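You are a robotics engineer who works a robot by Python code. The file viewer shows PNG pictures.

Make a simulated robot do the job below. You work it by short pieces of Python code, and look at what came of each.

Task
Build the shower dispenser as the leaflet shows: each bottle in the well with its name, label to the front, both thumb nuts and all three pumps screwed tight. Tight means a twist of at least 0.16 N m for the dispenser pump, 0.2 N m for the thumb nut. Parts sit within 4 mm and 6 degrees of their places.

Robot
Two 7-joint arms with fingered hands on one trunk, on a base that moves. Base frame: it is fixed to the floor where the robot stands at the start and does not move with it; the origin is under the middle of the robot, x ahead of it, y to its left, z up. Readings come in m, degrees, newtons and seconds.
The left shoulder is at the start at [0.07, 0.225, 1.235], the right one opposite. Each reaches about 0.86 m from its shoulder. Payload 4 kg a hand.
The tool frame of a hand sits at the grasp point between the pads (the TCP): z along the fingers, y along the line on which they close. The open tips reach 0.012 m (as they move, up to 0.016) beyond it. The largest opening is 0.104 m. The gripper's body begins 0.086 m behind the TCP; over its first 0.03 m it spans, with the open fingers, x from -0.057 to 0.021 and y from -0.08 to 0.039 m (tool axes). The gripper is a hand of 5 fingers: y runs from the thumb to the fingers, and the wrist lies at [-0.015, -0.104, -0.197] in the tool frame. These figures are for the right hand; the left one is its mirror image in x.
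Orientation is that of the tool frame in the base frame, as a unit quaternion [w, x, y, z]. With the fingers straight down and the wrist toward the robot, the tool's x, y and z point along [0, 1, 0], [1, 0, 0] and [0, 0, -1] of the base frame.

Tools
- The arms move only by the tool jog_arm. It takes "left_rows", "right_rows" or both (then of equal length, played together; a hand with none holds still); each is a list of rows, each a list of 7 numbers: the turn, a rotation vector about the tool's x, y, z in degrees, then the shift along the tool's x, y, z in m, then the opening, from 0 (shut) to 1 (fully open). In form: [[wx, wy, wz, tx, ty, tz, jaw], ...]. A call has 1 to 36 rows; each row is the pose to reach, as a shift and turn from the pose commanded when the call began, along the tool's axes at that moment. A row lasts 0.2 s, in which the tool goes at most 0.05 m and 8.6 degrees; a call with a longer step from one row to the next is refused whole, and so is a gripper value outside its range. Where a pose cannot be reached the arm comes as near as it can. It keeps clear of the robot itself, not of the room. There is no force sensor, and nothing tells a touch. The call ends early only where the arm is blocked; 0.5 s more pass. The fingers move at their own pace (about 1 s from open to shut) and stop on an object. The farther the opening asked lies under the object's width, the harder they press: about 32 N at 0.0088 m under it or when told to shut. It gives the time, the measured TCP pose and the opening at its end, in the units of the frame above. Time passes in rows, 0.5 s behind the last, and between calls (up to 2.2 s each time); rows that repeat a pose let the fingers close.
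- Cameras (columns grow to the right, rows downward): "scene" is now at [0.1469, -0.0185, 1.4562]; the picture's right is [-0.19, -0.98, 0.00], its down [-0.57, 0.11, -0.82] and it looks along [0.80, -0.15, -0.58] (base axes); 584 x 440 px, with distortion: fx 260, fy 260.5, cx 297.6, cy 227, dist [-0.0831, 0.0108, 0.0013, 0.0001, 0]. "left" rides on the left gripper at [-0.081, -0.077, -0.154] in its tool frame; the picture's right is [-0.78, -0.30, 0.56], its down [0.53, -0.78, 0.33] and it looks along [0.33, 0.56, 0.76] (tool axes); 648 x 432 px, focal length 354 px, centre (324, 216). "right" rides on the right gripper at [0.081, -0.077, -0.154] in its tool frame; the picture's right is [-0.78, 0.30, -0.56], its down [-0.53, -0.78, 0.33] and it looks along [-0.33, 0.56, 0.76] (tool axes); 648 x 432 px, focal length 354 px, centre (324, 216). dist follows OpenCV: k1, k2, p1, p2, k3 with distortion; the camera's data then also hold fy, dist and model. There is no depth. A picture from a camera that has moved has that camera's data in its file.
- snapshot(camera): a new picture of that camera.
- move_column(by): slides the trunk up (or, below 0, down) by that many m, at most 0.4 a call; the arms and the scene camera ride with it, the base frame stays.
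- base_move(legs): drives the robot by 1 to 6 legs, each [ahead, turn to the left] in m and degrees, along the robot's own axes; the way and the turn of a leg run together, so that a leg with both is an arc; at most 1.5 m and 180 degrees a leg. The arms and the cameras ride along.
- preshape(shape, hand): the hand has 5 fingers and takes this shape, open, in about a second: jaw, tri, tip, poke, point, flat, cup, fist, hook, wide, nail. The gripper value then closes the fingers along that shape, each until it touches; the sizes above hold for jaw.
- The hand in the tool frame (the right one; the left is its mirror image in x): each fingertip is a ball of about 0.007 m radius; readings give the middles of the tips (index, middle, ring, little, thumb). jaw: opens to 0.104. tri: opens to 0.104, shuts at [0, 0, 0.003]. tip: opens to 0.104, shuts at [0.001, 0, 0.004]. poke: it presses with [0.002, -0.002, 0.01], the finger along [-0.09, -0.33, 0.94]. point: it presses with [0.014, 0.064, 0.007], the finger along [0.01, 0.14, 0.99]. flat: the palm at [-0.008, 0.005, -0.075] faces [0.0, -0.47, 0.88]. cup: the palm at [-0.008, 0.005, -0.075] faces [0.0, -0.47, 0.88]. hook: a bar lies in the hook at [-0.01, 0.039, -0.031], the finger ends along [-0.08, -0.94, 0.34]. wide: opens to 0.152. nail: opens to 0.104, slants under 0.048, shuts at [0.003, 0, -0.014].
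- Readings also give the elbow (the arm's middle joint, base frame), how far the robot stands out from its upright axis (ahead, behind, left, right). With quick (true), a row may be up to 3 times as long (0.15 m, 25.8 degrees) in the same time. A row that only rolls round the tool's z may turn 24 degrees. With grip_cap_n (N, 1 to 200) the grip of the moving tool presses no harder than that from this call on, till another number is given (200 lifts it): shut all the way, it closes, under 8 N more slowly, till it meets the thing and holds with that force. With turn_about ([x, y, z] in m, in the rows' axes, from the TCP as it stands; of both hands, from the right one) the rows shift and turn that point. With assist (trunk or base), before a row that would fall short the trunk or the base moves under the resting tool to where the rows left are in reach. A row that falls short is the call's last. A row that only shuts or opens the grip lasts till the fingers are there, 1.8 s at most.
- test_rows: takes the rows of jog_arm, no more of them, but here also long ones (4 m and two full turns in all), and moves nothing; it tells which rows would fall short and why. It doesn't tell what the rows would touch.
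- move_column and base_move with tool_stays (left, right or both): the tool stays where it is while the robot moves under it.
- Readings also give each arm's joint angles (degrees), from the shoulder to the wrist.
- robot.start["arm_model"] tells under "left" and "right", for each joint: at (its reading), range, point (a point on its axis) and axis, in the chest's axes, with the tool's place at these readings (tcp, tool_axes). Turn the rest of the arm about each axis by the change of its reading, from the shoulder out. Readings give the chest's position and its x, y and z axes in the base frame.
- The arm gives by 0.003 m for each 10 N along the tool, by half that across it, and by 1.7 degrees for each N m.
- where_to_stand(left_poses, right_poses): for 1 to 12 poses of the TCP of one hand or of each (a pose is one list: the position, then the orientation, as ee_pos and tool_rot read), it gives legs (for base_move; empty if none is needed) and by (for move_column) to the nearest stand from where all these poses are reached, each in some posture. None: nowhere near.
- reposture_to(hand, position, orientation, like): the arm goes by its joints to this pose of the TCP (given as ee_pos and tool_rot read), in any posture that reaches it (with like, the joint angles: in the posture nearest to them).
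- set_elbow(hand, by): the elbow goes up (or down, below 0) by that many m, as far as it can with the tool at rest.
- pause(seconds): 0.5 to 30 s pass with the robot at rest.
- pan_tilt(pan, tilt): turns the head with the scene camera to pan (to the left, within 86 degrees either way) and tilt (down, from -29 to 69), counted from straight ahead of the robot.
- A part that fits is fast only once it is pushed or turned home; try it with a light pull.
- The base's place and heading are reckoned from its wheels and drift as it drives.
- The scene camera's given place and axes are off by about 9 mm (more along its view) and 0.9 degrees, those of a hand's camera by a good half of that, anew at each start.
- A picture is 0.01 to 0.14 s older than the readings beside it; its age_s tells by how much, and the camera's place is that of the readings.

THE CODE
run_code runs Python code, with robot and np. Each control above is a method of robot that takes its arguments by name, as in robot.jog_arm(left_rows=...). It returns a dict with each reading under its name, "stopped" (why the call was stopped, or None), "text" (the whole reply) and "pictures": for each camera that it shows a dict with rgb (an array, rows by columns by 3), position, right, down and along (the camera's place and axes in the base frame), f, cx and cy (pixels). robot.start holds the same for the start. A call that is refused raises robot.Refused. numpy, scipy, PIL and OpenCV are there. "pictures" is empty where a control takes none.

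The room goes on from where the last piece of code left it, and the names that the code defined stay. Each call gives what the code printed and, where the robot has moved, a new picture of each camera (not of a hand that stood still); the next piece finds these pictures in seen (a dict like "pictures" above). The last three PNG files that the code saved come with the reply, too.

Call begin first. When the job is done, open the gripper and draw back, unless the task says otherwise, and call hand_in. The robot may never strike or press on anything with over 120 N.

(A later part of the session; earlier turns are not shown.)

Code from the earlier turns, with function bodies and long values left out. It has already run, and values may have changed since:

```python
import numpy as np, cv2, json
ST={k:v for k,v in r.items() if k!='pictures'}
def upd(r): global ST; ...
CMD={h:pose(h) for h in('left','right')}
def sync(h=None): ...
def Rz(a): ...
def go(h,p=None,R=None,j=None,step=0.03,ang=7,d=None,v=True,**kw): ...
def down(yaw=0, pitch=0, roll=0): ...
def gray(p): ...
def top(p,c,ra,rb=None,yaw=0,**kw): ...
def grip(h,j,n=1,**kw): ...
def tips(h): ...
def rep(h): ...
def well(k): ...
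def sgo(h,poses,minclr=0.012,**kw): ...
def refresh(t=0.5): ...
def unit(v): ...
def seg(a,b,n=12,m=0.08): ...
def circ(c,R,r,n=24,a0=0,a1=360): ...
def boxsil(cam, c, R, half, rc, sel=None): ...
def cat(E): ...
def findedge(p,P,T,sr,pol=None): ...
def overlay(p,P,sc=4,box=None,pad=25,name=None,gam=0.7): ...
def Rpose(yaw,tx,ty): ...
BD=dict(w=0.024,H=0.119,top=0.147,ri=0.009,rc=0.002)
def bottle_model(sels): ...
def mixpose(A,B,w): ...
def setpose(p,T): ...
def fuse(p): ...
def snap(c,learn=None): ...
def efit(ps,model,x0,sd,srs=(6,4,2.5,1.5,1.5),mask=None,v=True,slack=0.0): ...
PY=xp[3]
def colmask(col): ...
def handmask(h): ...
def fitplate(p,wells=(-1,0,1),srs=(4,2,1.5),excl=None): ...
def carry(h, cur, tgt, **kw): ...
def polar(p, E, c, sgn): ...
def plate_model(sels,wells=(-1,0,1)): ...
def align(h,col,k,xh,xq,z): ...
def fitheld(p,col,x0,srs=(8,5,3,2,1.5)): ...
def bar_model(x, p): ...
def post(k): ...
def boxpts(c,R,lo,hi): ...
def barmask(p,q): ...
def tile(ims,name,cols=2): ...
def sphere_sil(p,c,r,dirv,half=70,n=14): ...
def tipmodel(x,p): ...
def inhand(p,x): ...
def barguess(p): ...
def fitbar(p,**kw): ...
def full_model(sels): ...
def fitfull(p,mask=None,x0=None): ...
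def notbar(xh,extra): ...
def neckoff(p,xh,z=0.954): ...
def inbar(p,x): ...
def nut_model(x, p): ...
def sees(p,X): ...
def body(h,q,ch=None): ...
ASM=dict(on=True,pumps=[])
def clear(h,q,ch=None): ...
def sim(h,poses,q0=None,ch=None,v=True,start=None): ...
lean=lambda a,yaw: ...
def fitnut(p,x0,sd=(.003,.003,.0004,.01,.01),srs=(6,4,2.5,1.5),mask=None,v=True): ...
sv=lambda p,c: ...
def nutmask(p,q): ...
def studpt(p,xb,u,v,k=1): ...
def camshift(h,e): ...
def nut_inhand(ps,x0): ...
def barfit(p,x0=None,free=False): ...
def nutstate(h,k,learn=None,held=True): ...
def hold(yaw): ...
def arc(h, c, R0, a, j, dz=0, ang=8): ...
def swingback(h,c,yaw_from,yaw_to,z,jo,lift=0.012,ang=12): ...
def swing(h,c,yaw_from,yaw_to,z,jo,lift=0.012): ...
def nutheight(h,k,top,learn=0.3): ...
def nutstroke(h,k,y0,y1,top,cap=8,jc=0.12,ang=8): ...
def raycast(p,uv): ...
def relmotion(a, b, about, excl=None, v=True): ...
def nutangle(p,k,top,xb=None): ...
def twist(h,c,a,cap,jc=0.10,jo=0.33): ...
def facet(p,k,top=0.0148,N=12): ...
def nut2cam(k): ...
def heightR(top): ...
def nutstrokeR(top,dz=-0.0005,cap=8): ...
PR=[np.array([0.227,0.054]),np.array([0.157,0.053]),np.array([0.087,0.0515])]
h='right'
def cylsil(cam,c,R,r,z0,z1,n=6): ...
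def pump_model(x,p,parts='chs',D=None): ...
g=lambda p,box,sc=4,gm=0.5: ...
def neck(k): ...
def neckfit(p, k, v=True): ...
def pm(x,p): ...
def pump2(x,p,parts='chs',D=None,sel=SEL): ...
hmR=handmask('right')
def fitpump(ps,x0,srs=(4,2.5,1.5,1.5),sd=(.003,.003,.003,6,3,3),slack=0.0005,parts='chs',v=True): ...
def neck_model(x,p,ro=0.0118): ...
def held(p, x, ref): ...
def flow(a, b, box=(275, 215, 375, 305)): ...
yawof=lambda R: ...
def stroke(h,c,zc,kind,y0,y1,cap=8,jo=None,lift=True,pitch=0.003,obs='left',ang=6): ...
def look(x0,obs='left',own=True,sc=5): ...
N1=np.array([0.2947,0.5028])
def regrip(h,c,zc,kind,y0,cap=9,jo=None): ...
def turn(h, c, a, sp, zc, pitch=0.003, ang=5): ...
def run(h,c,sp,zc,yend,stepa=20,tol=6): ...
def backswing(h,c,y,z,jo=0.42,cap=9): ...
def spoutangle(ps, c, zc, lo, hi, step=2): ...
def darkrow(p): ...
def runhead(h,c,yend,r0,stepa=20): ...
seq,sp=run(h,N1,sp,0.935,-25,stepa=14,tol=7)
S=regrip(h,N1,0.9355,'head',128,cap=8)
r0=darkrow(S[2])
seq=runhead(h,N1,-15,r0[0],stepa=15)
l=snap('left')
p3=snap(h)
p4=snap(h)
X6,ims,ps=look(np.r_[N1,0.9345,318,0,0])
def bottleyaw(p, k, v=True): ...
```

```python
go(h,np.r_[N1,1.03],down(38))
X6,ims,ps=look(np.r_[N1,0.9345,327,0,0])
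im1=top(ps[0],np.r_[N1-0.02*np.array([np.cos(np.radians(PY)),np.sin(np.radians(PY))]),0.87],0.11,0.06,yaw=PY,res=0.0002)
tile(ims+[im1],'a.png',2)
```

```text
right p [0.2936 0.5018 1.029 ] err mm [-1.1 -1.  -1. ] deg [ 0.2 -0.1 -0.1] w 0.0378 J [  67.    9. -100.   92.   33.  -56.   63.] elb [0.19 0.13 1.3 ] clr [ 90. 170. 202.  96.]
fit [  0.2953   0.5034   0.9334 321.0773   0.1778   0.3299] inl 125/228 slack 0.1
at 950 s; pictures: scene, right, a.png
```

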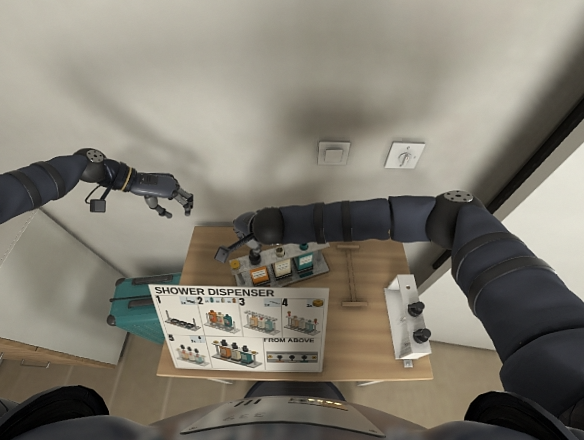

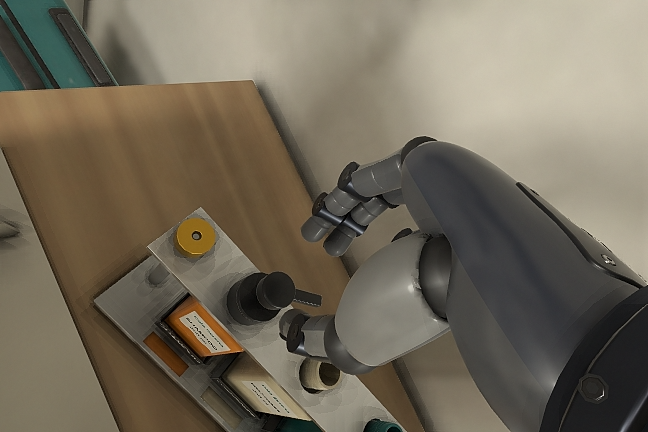

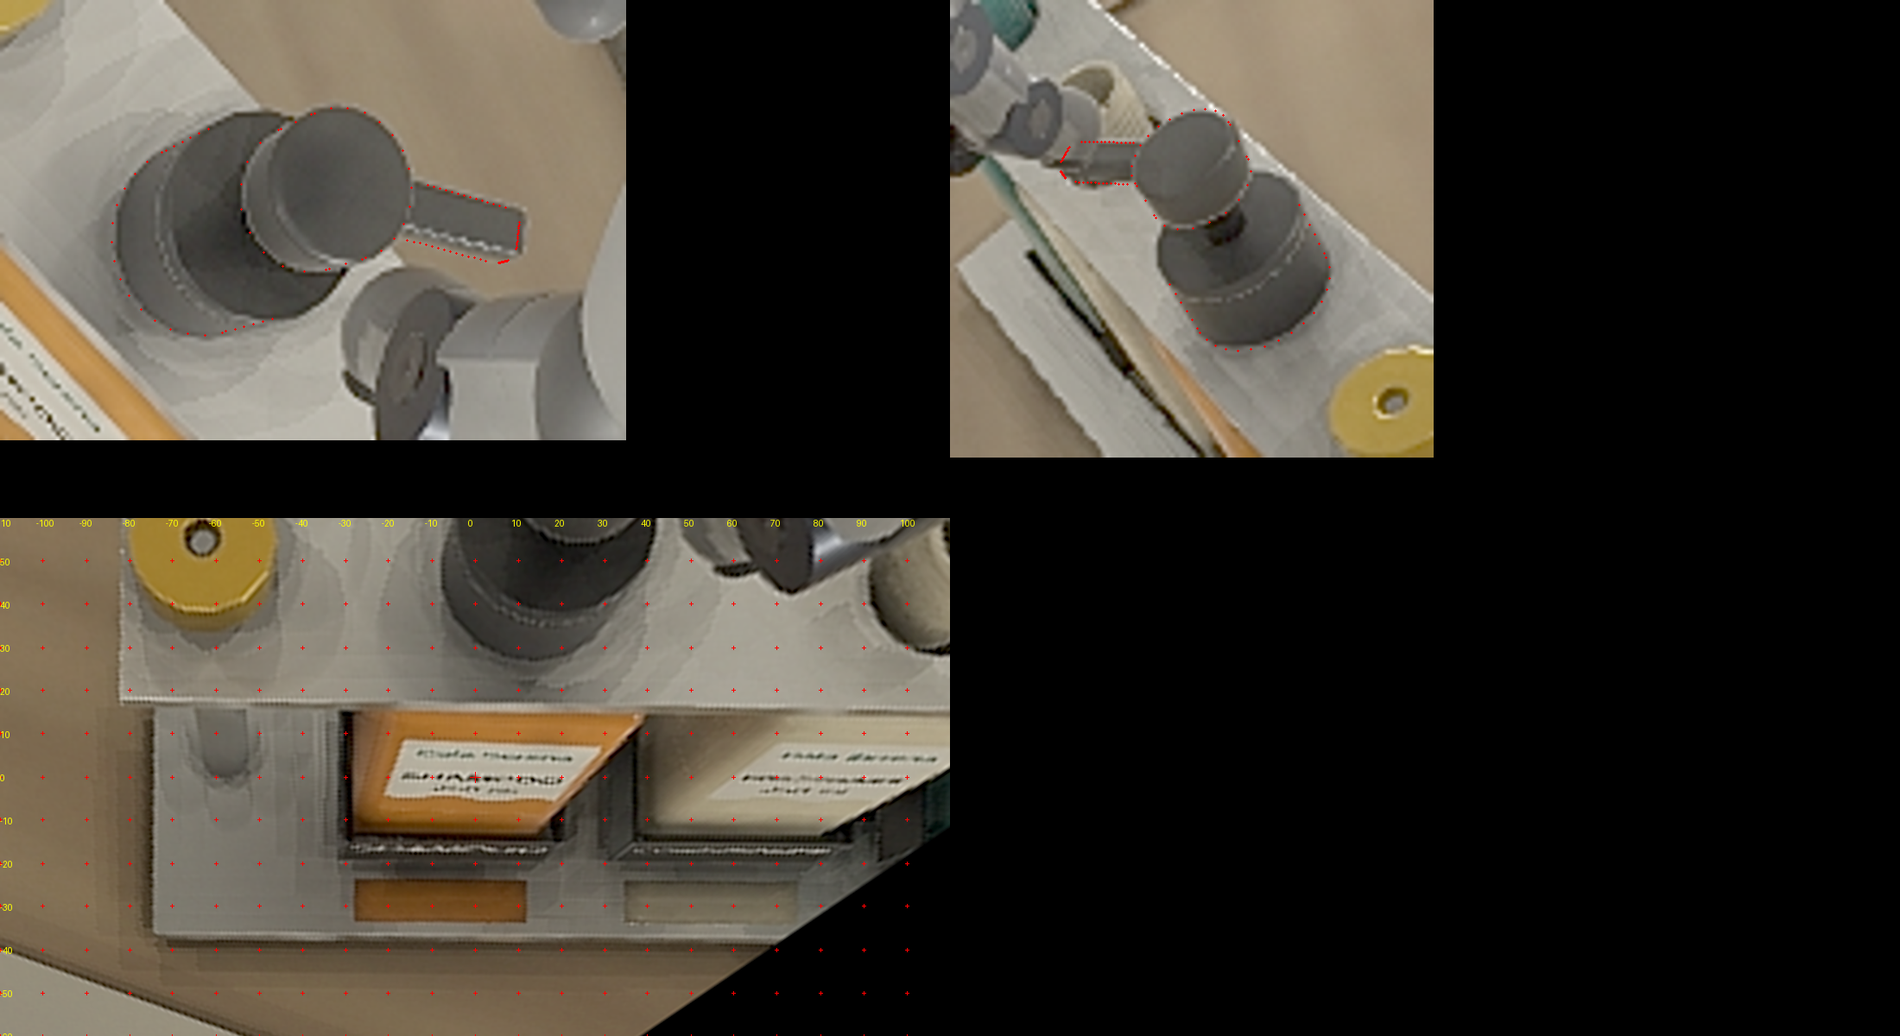

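```python
grip(h,0.36)
sgo(h,[(np.r_[N1,1.01],down(78)),(np.r_[N1,0.934+0.0494],down(78))],step=0.012,v=False)
tw=twist(h,N1,-22,16,jc=0.06,jo=0.36)
go(h,d=[0,0,0.03],step=0.014,v=False); go(h,np.r_[N1,1.03],down(38))
X7,ims,ps=look(np.r_[N1,0.934,315,0,0])
tile([g(p,(230,190,400,360),3.6) for p in tw[1:]]+ims,'a.png',3)
```

```text
cap 16 w 0.0166 0.0152 tips [  9.   12.2 -10.   16.   -4.1 -14.5]
moved mm [ 0.75 -0.21 -0.95] deg [ 0.016 -0.029  0.014] n 160 med 0.16
moved mm [ 1.11 -0.26  0.36] deg [-0.076 -0.064 -0.233] n 183 med 0.18
   torque about 0.14 N m
right p [0.2947 0.5012 1.0322] err mm [ 0.  -1.6  2.2] deg [ 0.2 -0.2 -0. ] w 0.039 J [  68.   10. -100.   92.   33.  -56.   63.] elb [0.19 0.13 1.3 ] clr [ 89. 172. 201.  96.]
fit [  0.2955   0.5036   0.9335 320.9779   0.1101   0.5167] inl 132/228 slack 0.1
at 961 s; pictures: scene, a.png
```

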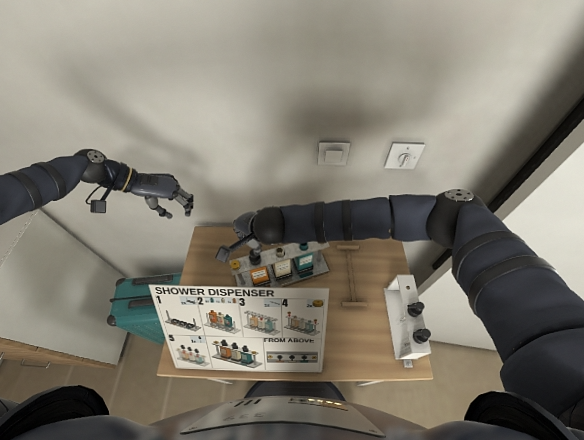

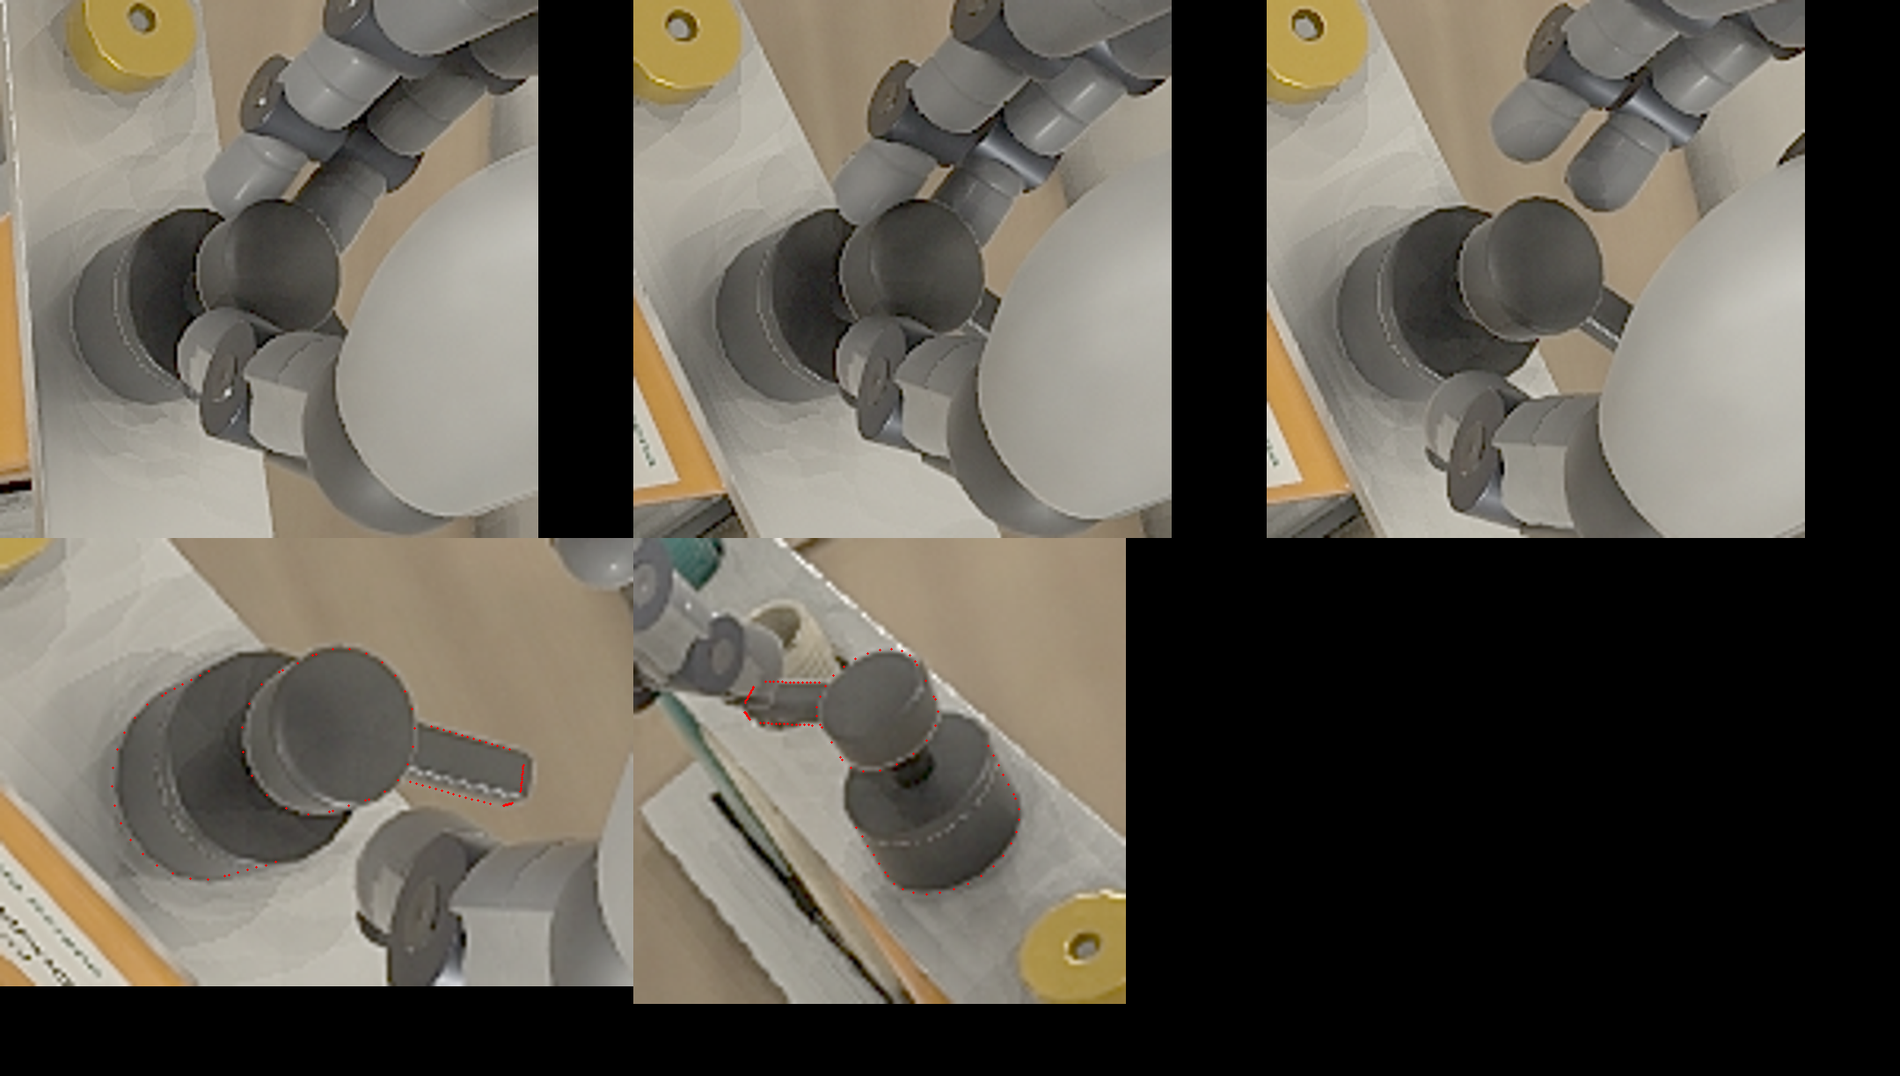

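```python
ASM['pumps']=[1]
N3=neck(-1)[:2]+[0.0004,0.0005]; N2=neck(0)[:2]+[0.0004,0.0005]
o=sim(h,[(np.r_[N1,1.08],down(38)),([0.29,0.3,1.09],down(30)),([0.22,0.12,1.07],down(30)),([0.157,0.053,1.01],down(30)),([0.157,0.053,0.9265],down(30)),([0.157,0.053,1.08],down(30)),([0.25,0.15,1.11],down(25)),(np.r_[N3,1.11],down(18)),(np.r_[N3,0.96],down(18))]+[(np.r_[N3,0.955],down(y)) for y in(-10,-30,-45,0,60,90,110,128)])
print(); sim('left',[([0.385,0.63,1.08],down(-75,5))]);
```

```text
[0.295 0.503 1.08 ] q [ 72.  10. -98.  96.  39. -60.  62.] e 0.0000 elb [0.2  0.12 1.33] leaf/wall/door/asm [ 97. 170. 194.  82.]
[0.29 0.3  1.09] q [ 74.  44. -99. 118.  37. -56.  61.] e 0.0000 elb [ 0.13 -0.06  1.36] leaf/wall/door/asm [ 98. 161. 115. 101.]
[0.22 0.12 1.07] q [  72.   79. -107.  128.   38.  -34.   43.] e 0.0000 elb [-0.04 -0.16  1.4 ] leaf/wall/door/asm [ 96. 171. 137. 153.]
[0.157 0.053 1.01 ] q [  62.   89. -113.  123.   20.  -18.   49.] e 0.0001 elb [-0.09 -0.17  1.41] leaf/wall/door/asm [176. 223. 156. 226.]
[0.157 0.053 0.926] q [  46.   78. -106.  110.  -17.  -15.   84.] e 0.0002 elb [-0.05 -0.16  1.37] leaf/wall/door/asm [213. 281. 154. 240.]
[0.157 0.053 1.08 ] q [  72.   98. -109.  132.   50.  -25.   22.] e 0.0001 elb [-0.14 -0.17  1.43] leaf/wall/door/asm [210. 270. 155. 243.]
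[0.25 0.15 1.11] q [  79.   73. -104.  129.   42.  -45.   50.] e 0.0000 elb [-0.   -0.15  1.41] leaf/wall/door/asm [168. 175. 162. 228.]
[0.346 0.362 1.11 ] q [ 77.  29. -97. 106.  40. -65.  72.] e 0.0000 elb [0.18 0.02 1.36] leaf/wall/door/asm [122. 108. 111. 168.]
[0.346 0.362 0.96 ] q [  63.   23. -103.   89.   24.  -52.   77.] e 0.0000 elb [0.16 0.05 1.29] leaf/wall/door/asm [ 75. 108. 123.  38.]
[0.346 0.362 0.955] q [ 57.  16. -97.  85.  20. -74.  98.] e 0.0000 elb [0.15 0.09 1.26] leaf/wall/door/asm [ 76. 114. 158.  34.]
[0.346 0.362 0.955] q [ 54.  10. -93.  79.  21. -87. 110.] e 0.0000 elb [0.15 0.12 1.24] leaf/wall/door/asm [ 76. 117. 193.  33.]
[0.346 0.362 0.955] q [ 53.   6. -89.  72.  22. -94. 118.] e 0.0000 elb [0.15 0.15 1.23] leaf/wall/door/asm [ 84. 122. 226.  33.]
[0.346 0.362 0.955] q [ 58.  19. -99.  87.  20. -66.  91.] e 0.0000 elb [0.15 0.07 1.26] leaf/wall/door/asm [ 76. 115. 172.  33.]
[0.346 0.362 0.955] q [  83.   17. -134.   80.   63.   -7.   32.] e 0.0001 elb [0.2  0.08 1.38] leaf/wall/door/asm [ 61. 113. 137.  34.]
[0.346 0.362 0.955] q [  85.    9. -143.   65.    2.   26.   78.] e 0.0002 elb [0.21 0.12 1.39] leaf/wall/door/asm [ 68. 106. 175.  19.]
[0.346 0.362 0.955] q [  81.    5. -143.   52.   -4.   46.   68.] e 0.0000 elb [0.21 0.15 1.37] leaf/wall/door/asm [103.  71. 194.  18.]
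[0.346 0.362 0.955] q [  77.   -1. -143.   37.   -9.   63.   58.] e 0.0000 elb [0.2  0.18 1.34] leaf/wall/door/asm [140.  45. 222.  20.]

[0.385 0.63  1.08 ] q [  81.   50. -107.   75.  136.  -46.  -77.] e 0.0000 elb [0.1  0.85 1.39] leaf/wall/door/asm [178.  76. 690. 150.]
at 961 s; pictures: none, as the robot has not moved
```

```python
sgo(h,[(np.r_[N1,1.08],down(38)),([0.29,0.33,1.09],down(30))])
r=upd(robot.set_elbow(hand=h,by=-0.07)); refresh(1.0); sync(h); rep(h)
o=sim(h,[([0.22,0.12,1.07],down(30)),([0.157,0.053,1.01],down(30)),([0.157,0.053,0.9265],down(30)),([0.157,0.053,1.08],down(30)),([0.25,0.15,1.11],down(25)),(np.r_[N3,1.11],down(18)),(np.r_[N3,0.96],down(18))]+[(np.r_[N3,0.955],down(y)) for y in(-10,-30,-45,0,60,90,110,128)])
```

```text
right p [0.2939 0.5012 1.082 ] err mm [-0.8 -1.6  2. ] deg [ 0.2 -0.3  0.2] w 0.039 J [ 73.  10. -98.  97.  39. -60.  63.] elb [0.2  0.12 1.33] clr [102. 171. 191. 105.]
right p [0.2905 0.33   1.0933] err mm [0.5 0.  3.3] deg [0.  0.1 0.2] w 0.039 J [ 74.  39. -98. 117.  37. -59.  63.] elb [ 0.14 -0.03  1.35] clr [ 98. 161. 115. 148.]
right p [0.291  0.3298 1.0932] err mm [0. 0. 0.] deg [0. 0. 0.] w 0.039 J [ 58.  39. -80. 117.  35. -67.  51.] elb [ 0.12 -0.03  1.29] clr [ 99. 160. 140. 149.]
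[0.22 0.12 1.07] q [ 49.  80. -82. 128.  41. -37.  37.] e 0.0000 elb [-0.05 -0.16  1.38] leaf/wall/door/asm [ 89. 169. 149. 149.]
[0.157 0.053 1.01 ] q [ 38.  89. -88. 123.  21. -18.  47.] e 0.0001 elb [-0.1  -0.17  1.41] leaf/wall/door/asm [176. 223. 156. 226.]
[0.157 0.053 0.926] q [ 28.  78. -86. 110.  -5. -15.  69.] e 0.0000 elb [-0.07 -0.16  1.36] leaf/wall/door/asm [213. 281. 154. 240.]
[0.157 0.053 1.08 ] q [ 45.  98. -85. 132.  46. -22.  28.] e 0.0001 elb [-0.13 -0.17  1.45] leaf/wall/door/asm [210. 270. 155. 243.]
[0.25 0.15 1.11] q [ 55.  74. -78. 129.  44. -50.  43.] e 0.0000 elb [-0.02 -0.15  1.37] leaf/wall/door/asm [168. 175. 162. 228.]
[0.346 0.362 1.11 ] q [ 61.  28. -78. 106.  34. -75.  60.] e 0.0000 elb [0.15 0.02 1.29] leaf/wall/door/asm [122. 108. 133. 168.]
[0.346 0.362 0.96 ] q [ 49.  24. -84.  89.  20. -57.  63.] e 0.0000 elb [0.12 0.04 1.23] leaf/wall/door/asm [ 75. 108. 144.  38.]
[0.346 0.362 0.955] q [ 44.  16. -79.  86.   9. -77.  85.] e 0.0000 elb [0.11 0.09 1.2 ] leaf/wall/door/asm [ 68. 114. 183.  34.]
[0.346 0.362 0.955] q [ 42.   9. -75.  79.   6. -90.  98.] e 0.0000 elb [0.11 0.13 1.19] leaf/wall/door/asm [ 63. 117. 221.  33.]
[0.346 0.362 0.955] q [ 42.   4. -72.  73.   5. -98. 107.] e 0.0000 elb [0.11 0.16 1.19] leaf/wall/door/asm [ 62. 122. 255.  33.]
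[0.346 0.362 0.955] q [ 45.  19. -81.  88.  12. -70.  77.] e 0.0000 elb [0.11 0.07 1.21] leaf/wall/door/asm [ 63. 115. 198.  33.]
[0.346 0.362 0.955] q [  65.   26. -104.   80.   68.  -26.    4.] e 0.0000 elb [0.16 0.03 1.3 ] leaf/wall/door/asm [ 61. 113. 139.  34.]
[0.346 0.362 0.955] q [ 63.  22. -95.  66. 108. -42. -63.] e 0.0002 elb [0.16 0.06 1.28] leaf/wall/door/asm [ 68. 106. 139.  19.]
[0.346 0.362 0.955] q [ 62.  15. -92.  52. 114. -59. -87.] e 0.0000 elb [0.17 0.09 1.28] leaf/wall/door/asm [103.  71. 162.  18.]
[0.346 0.362 0.955] q [  63.    6.  -91.   38.  115.  -73. -107.] e 0.0000 elb [0.18 0.14 1.28] leaf/wall/door/asm [140.  45. 192.  20.]
at 965 s; pictures: scene, right
```

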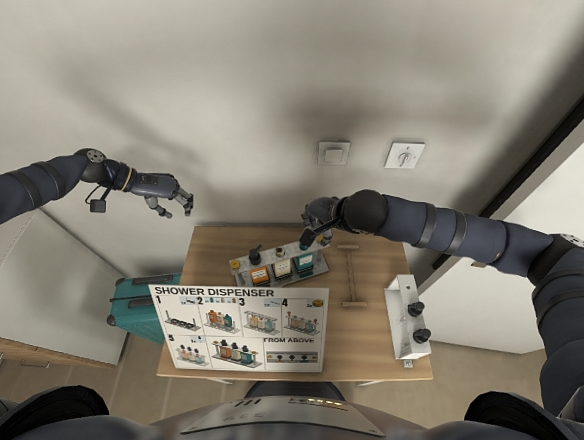

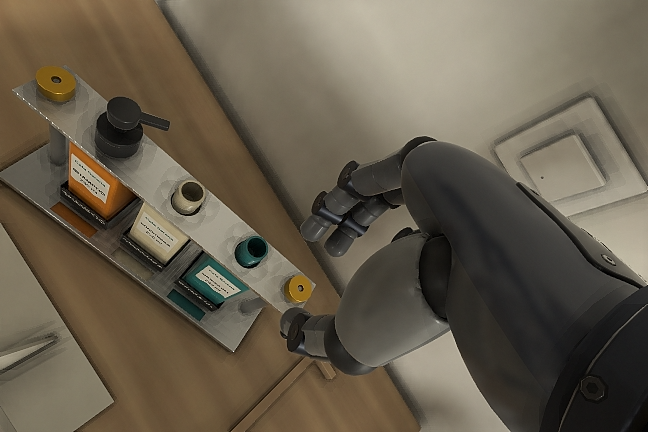

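```python
sgo('left',[([0.385,0.63,1.08],down(-75,5))])
grip(h,0.46)
sgo(h,[([0.22,0.12,1.07],down(20)),([*PR[1],1.01],down(15))])
a1=snap(h,learn=0.5)
x=fitpump([a1],[*PR[1],0.909,90,0,0],sd=(.003,.003,.0005,5,1,1))
go(h,[x[0],x[1],0.968],step=0.015)
a2=snap(h,learn=0.5)
x2=fitpump([a2],x,sd=(.003,.003,.0005,5,1,1))
tile([overlay(a1,pump2(x,a1)[0],5,gam=0.5),overlay(a2,pump2(x2,a2)[0],5,gam=0.5)],'a.png')
```

```text
left p [0.3851 0.632  1.081 ] err mm [0.1 2.  1. ] deg [-0.1  0.1  0.2] w 0.0355 J [  81.   51. -106.   75.  136.  -46.  -77.] elb [0.1  0.85 1.39] clr [185.  76. 692. 153.]
right p [0.2185 0.1189 1.0682] err mm [-1.5 -1.1 -1.8] deg [ 0.  -0.5  0. ] w 0.0467 J [ 42.  79. -77. 130.  30. -43.  53.] elb [-0.05 -0.16  1.38] clr [174. 206. 187. 221.]
right p [0.1536 0.0521 1.0077] err mm [-3.4 -0.9 -2.3] deg [0.  0.1 0. ] w 0.0467 J [ 28.  88. -81. 127.   2. -30.  77.] elb [-0.1  -0.17  1.4 ] clr [220. 279. 153. 265.]
fit [ 0.1582  0.0535  0.9093 88.9675 -0.8968  0.5627] inl 90/114 
right p [0.1597 0.0538 0.9656] err mm [ 1.5  0.3 -2.4] deg [0.  0.1 0. ] w 0.0467 J [ 25.  82. -82. 120.  -4. -30.  81.] elb [-0.08 -0.17  1.38] clr [205. 287. 149. 248.]
fit [ 0.1563  0.0528  0.9093 89.2751 -0.8942  0.2778] inl 87/114
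at 971 s; pictures: scene, right, left, a.png
```

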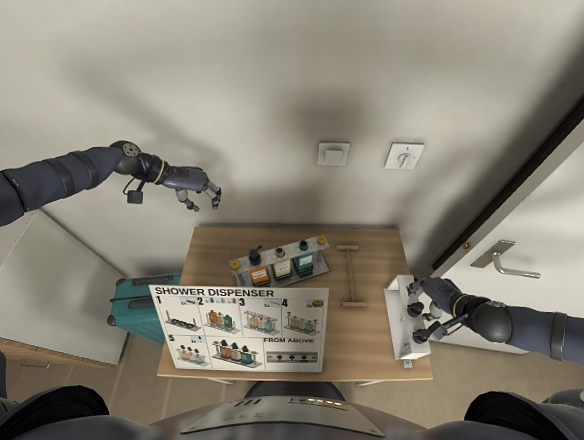

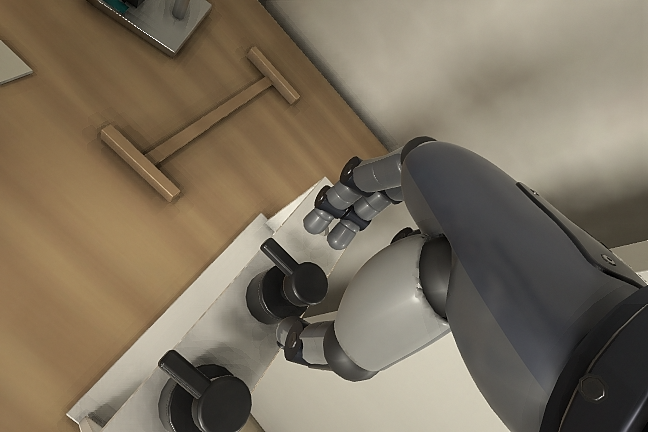

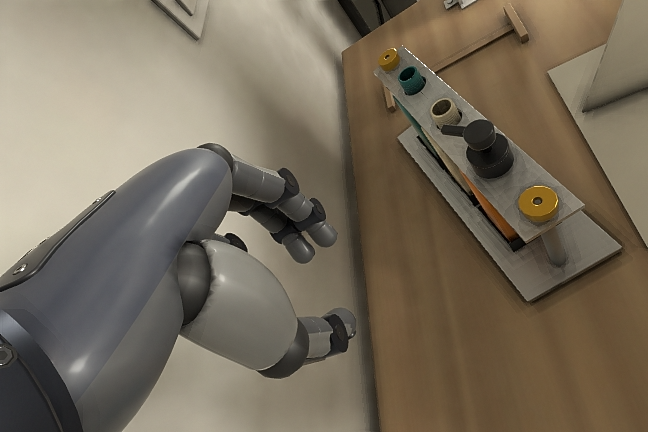

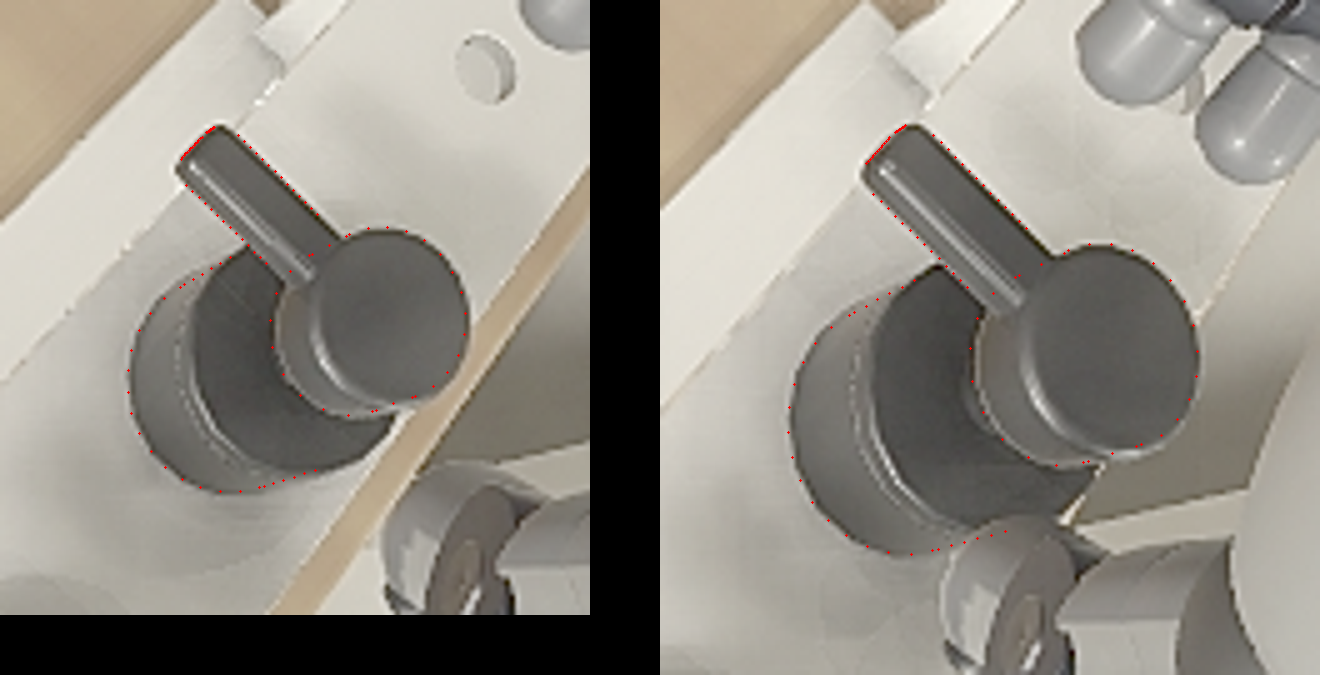

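```python
go(h,[x2[0]-0.0004,x2[1],0.9275],step=0.012)
a3=snap(h); grip(h,0.10,n=3,grip_cap_n=12); a4=snap(h); print(ST['right_width'],tips(h)[[0,1,4]].ravel())
assert 0.021<ST['right_width']<0.031
go(h,d=[0,0,0.025],step=0.006); a5=snap(h)
go(h,d=[0,0,0.125],step=0.014); a7=snap(h)
tile([g(p,(200,170,400,400),3) for p in(a3,a4,a5,a7)],'a.png',2)
```

```text
right p [0.1557 0.0517 0.9291] err mm [-0.2 -1.1  1.6] deg [0.  0.1 0. ] w 0.0467 J [ 25.  77. -85. 114. -13. -28.  88.] elb [-0.07 -0.16  1.35] clr [198. 302. 146. 246.]
0.0267 [ 0.0094  0.0189  0.0049 -0.0091  0.0193  0.0036 -0.0005 -0.0196  0.0018]
right p [0.1559 0.0544 0.9528] err mm [0.  1.6 0.3] deg [0.  0.1 0. ] w 0.0267 J [ 26.  80. -85. 118.  -9. -29.  84.] elb [-0.08 -0.17  1.37] clr [202. 294. 148. 247.]
right p [0.1534 0.0538 1.0778] err mm [-2.5  1.1  0.3] deg [-0. -0.  0.] w 0.0268 J [ 33.  97. -77. 136.  18. -32.  66.] elb [-0.12 -0.18  1.45] clr [225. 270. 157. 298.]
at 978 s; pictures: scene, right, a.png
```

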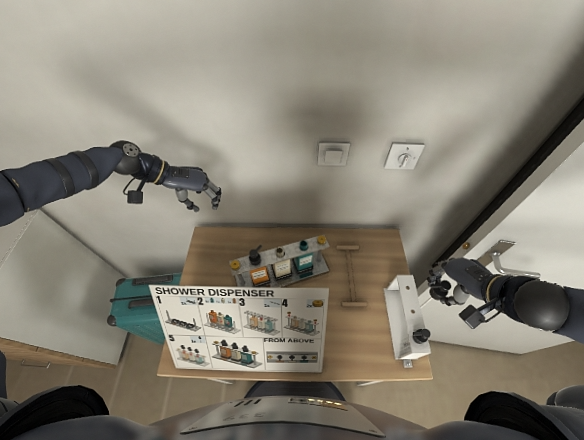

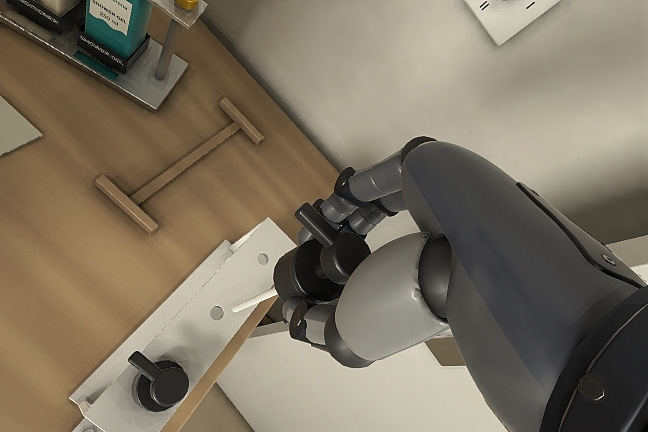

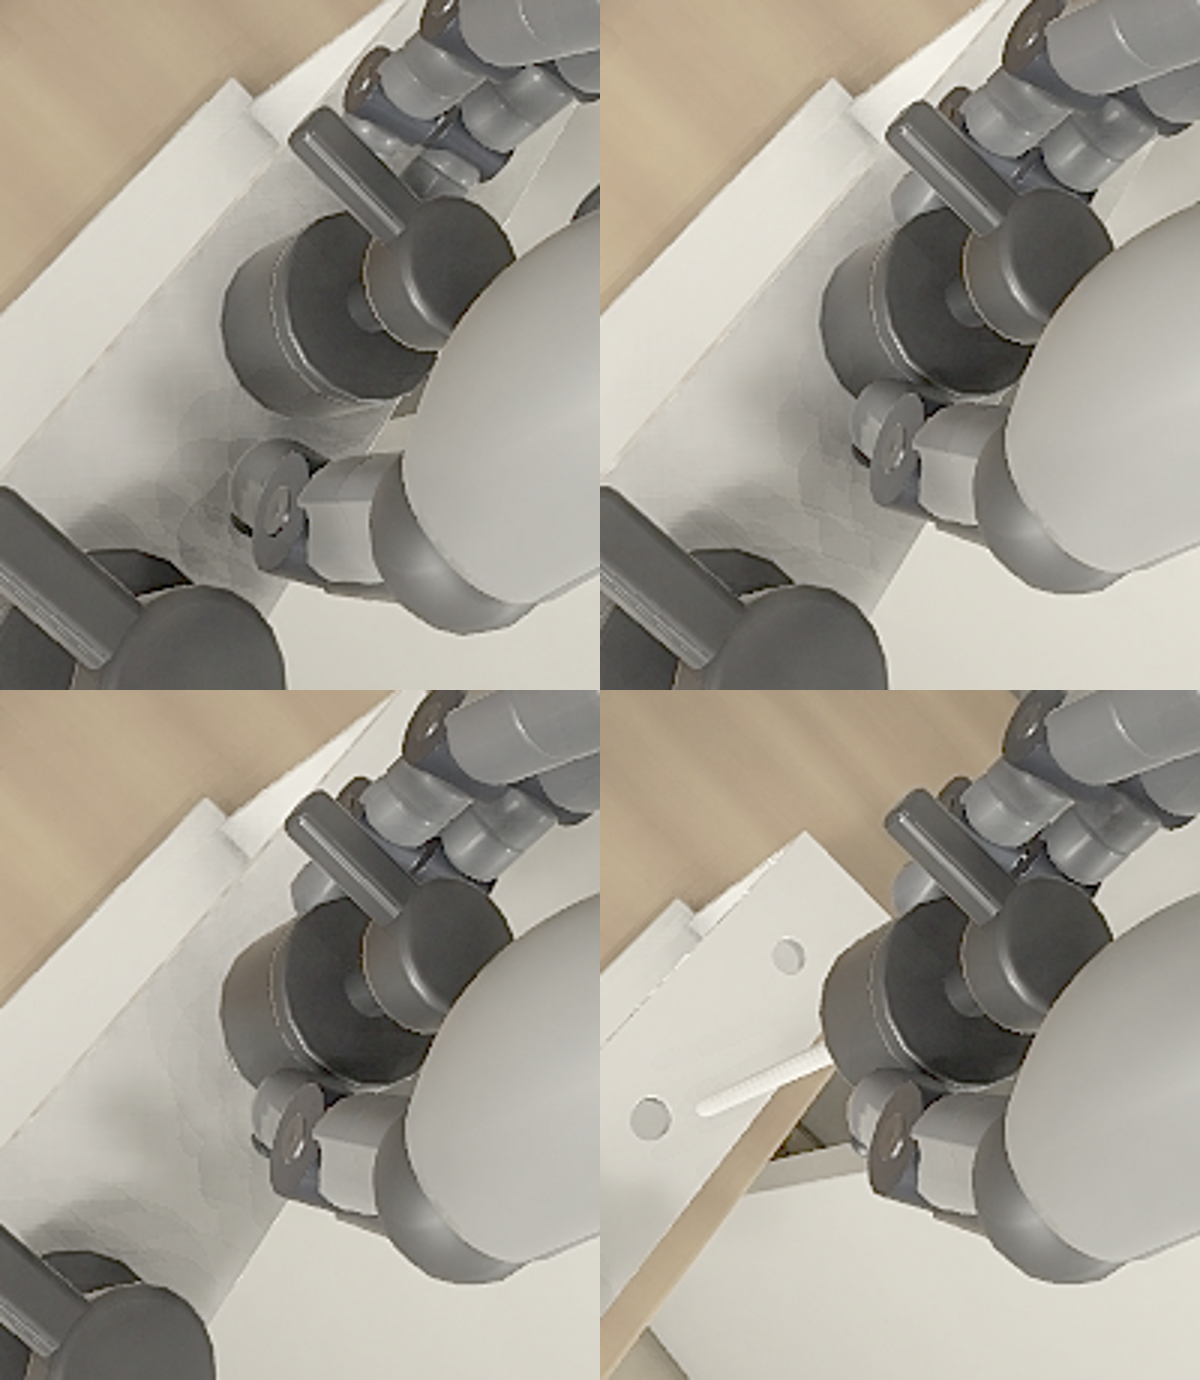

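```python
sgo(h,[([0.24,0.14,1.11],down(12)),([0.31,0.28,1.11],down(8)),(np.r_[N3,1.10],down(4))],step=0.025)
b0=snap(h,learn=0.5); l0=snap('left',learn=0.5)
def pm(x,p):
    c=np.array(x[:3]); R=Rpose(*x[3:6])
    if p['cam']=='left': return cat(cylsil(p['position'],c,R,0.0025,-0.10,-0.02,20)[0])
    return cat(cylsil(p['position'],c,R,0.0025,-0.095,-0.035,14)[0]+[pump2(x,p,'cs')])
def hang(b,l,sp):
    x=efit([b,l],pm,np.r_[b['T'][0]+[0,0,-0.0185],sp,0,0],[.003,.003,.001,5,3,3],srs=(5,3,2,1.5),mask=lambda p,q: hmR(p,q) if p['cam']=='right' else True)
    print('tip',x[:3]-0.105*Rpose(*x[3:])[:,2]); return x
xp=hang(b0,l0,79)
n1=neckfit(b0,-1); n2=neckfit(l0,-1); print(n1,n2)
tile([overlay(p,np.vstack([pm(xp,p)[0],circ(n,np.eye(3),0.0092,20)[0]]),5,pad=20) for p,n in((b0,n1),(l0,n2))],'a.png')
```

```text
right p [0.2397 0.141  1.1097] err mm [-0.3  1.  -0.3] deg [ 0.  -0.4 -0. ] w 0.0268 J [ 46.  74. -70. 134.  34. -59.  59.] elb [-0.03 -0.16  1.36] clr [173. 184. 200. 238.]
right p [0.3079 0.2797 1.1087] err mm [-2.1 -0.3 -1.3] deg [ 0.2 -0.3  0.3] w 0.0272 J [ 53.  41. -72. 120.  29. -81.  66.] elb [ 0.1  -0.04  1.28] clr [121. 139. 150. 177.]
right p [0.3458 0.361  1.0995] err mm [-0.1 -1.  -0.5] deg [-0.1 -0.4 -0.2] w 0.0272 J [ 56.  24. -74. 105.  24. -86.  70.] elb [0.15 0.05 1.26] clr [150. 106. 159. 162.]
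fit [ 0.3446  0.3643  1.082  77.1442  0.2514  0.8259] inl 101/152 
tip [0.3431 0.3648 0.977 ]
right -1 neck off mm [0.4 0. ]
left -1 neck off mm [-1.9  0.5]
[0.3459 0.3614 0.954 ] [0.3436 0.3619 0.954 ]
at 983 s; pictures: scene, right, a.png
```

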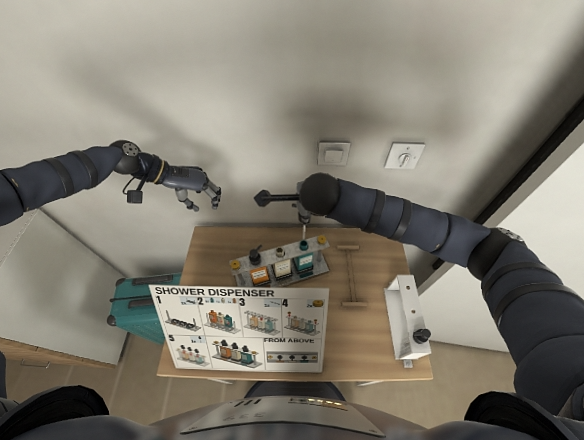

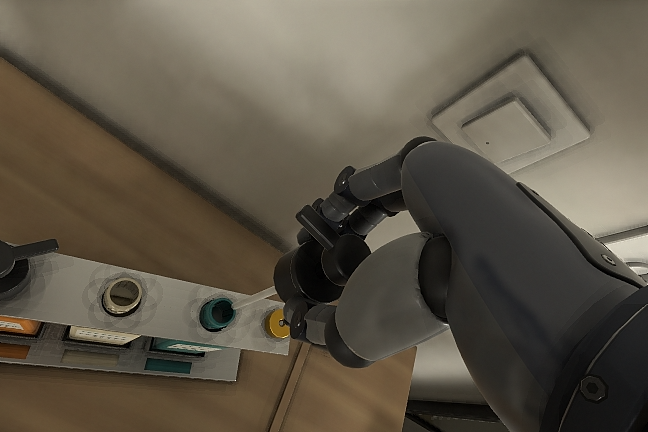

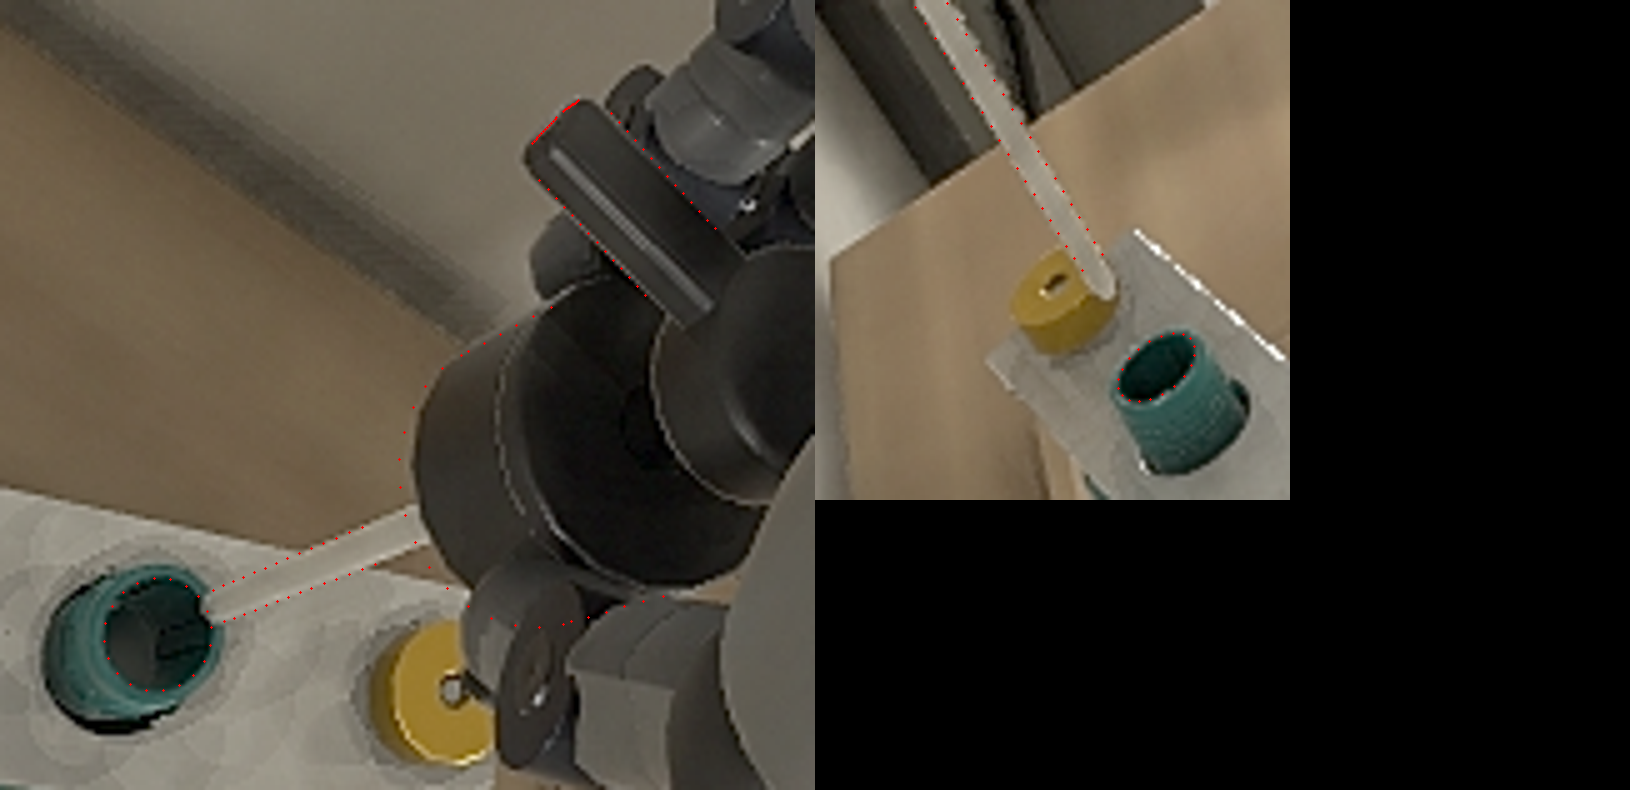

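```python
def hang(b,l,sp,k,z0=0.0185):
    off={p['id']:neckfit(p,k)-neck(k) for p in(b,l)}
    m=lambda x,p: pm(np.r_[np.array(x[:3])+off[p['id']],x[3:]],p)
    x=efit([b,l],m,np.r_[b['T'][0]+[0,0,-z0]-off[b['id']],sp,0,0],[.003,.003,.001,5,3,3],srs=(5,3,2,1.5),mask=lambda p,q: hmR(p,q) if p['cam']=='right' else True)
    print('collar-neck mm',((x[:2]-neck(k)[:2])*1000).round(1),'tip-neck',((x[:3]-0.105*Rpose(*x[3:])[:,2]-neck(k))*1000).round(1))
    return x,[overlay(p,m(x,p)[0],5,pad=20) for p in(b,l)]
xp,ims=hang(b0,l0,77,-1,0.017)
carry(h,(xp[:3],Rpose(*xp[3:])),(np.r_[neck(-1)[:2],1.07],Rz(78)),step=0.006)
b1=snap(h); l1=snap('left')
xp,ims2=hang(b1,l1,78,-1,0.017)
tile(ims+ims2,'a.png')
```

```text
right -1 neck off mm [0.4 0. ]
left -1 neck off mm [-1.9  0.5]
fit [ 0.3457  0.3633  1.0825 73.0293 -0.6936 -0.1027] inl 97/152 
collar-neck mm [0.2 1.8] tip-neck [ 0.4  0.6 23.5]
right p [0.345  0.3593 1.0856] err mm [-0.5  0.2 -1.7] deg [-0.1  0.2 -0.1] w 0.0272 J [ 55.  26. -74. 105.  26. -80.  66.] elb [0.14 0.03 1.26] clr [147. 106. 157. 149.]
right -1 neck off mm [-0.5  0.5]
left -1 neck off mm [-1.4  1.2]
fit [ 0.3454  0.3613  1.0688 76.4735 -0.1456  0.1345] inl 97/152 
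collar-neck mm [-0.1 -0.1] tip-neck [-0.4 -0.4  9.8]
at 984 s; pictures: scene, right, a.png
```

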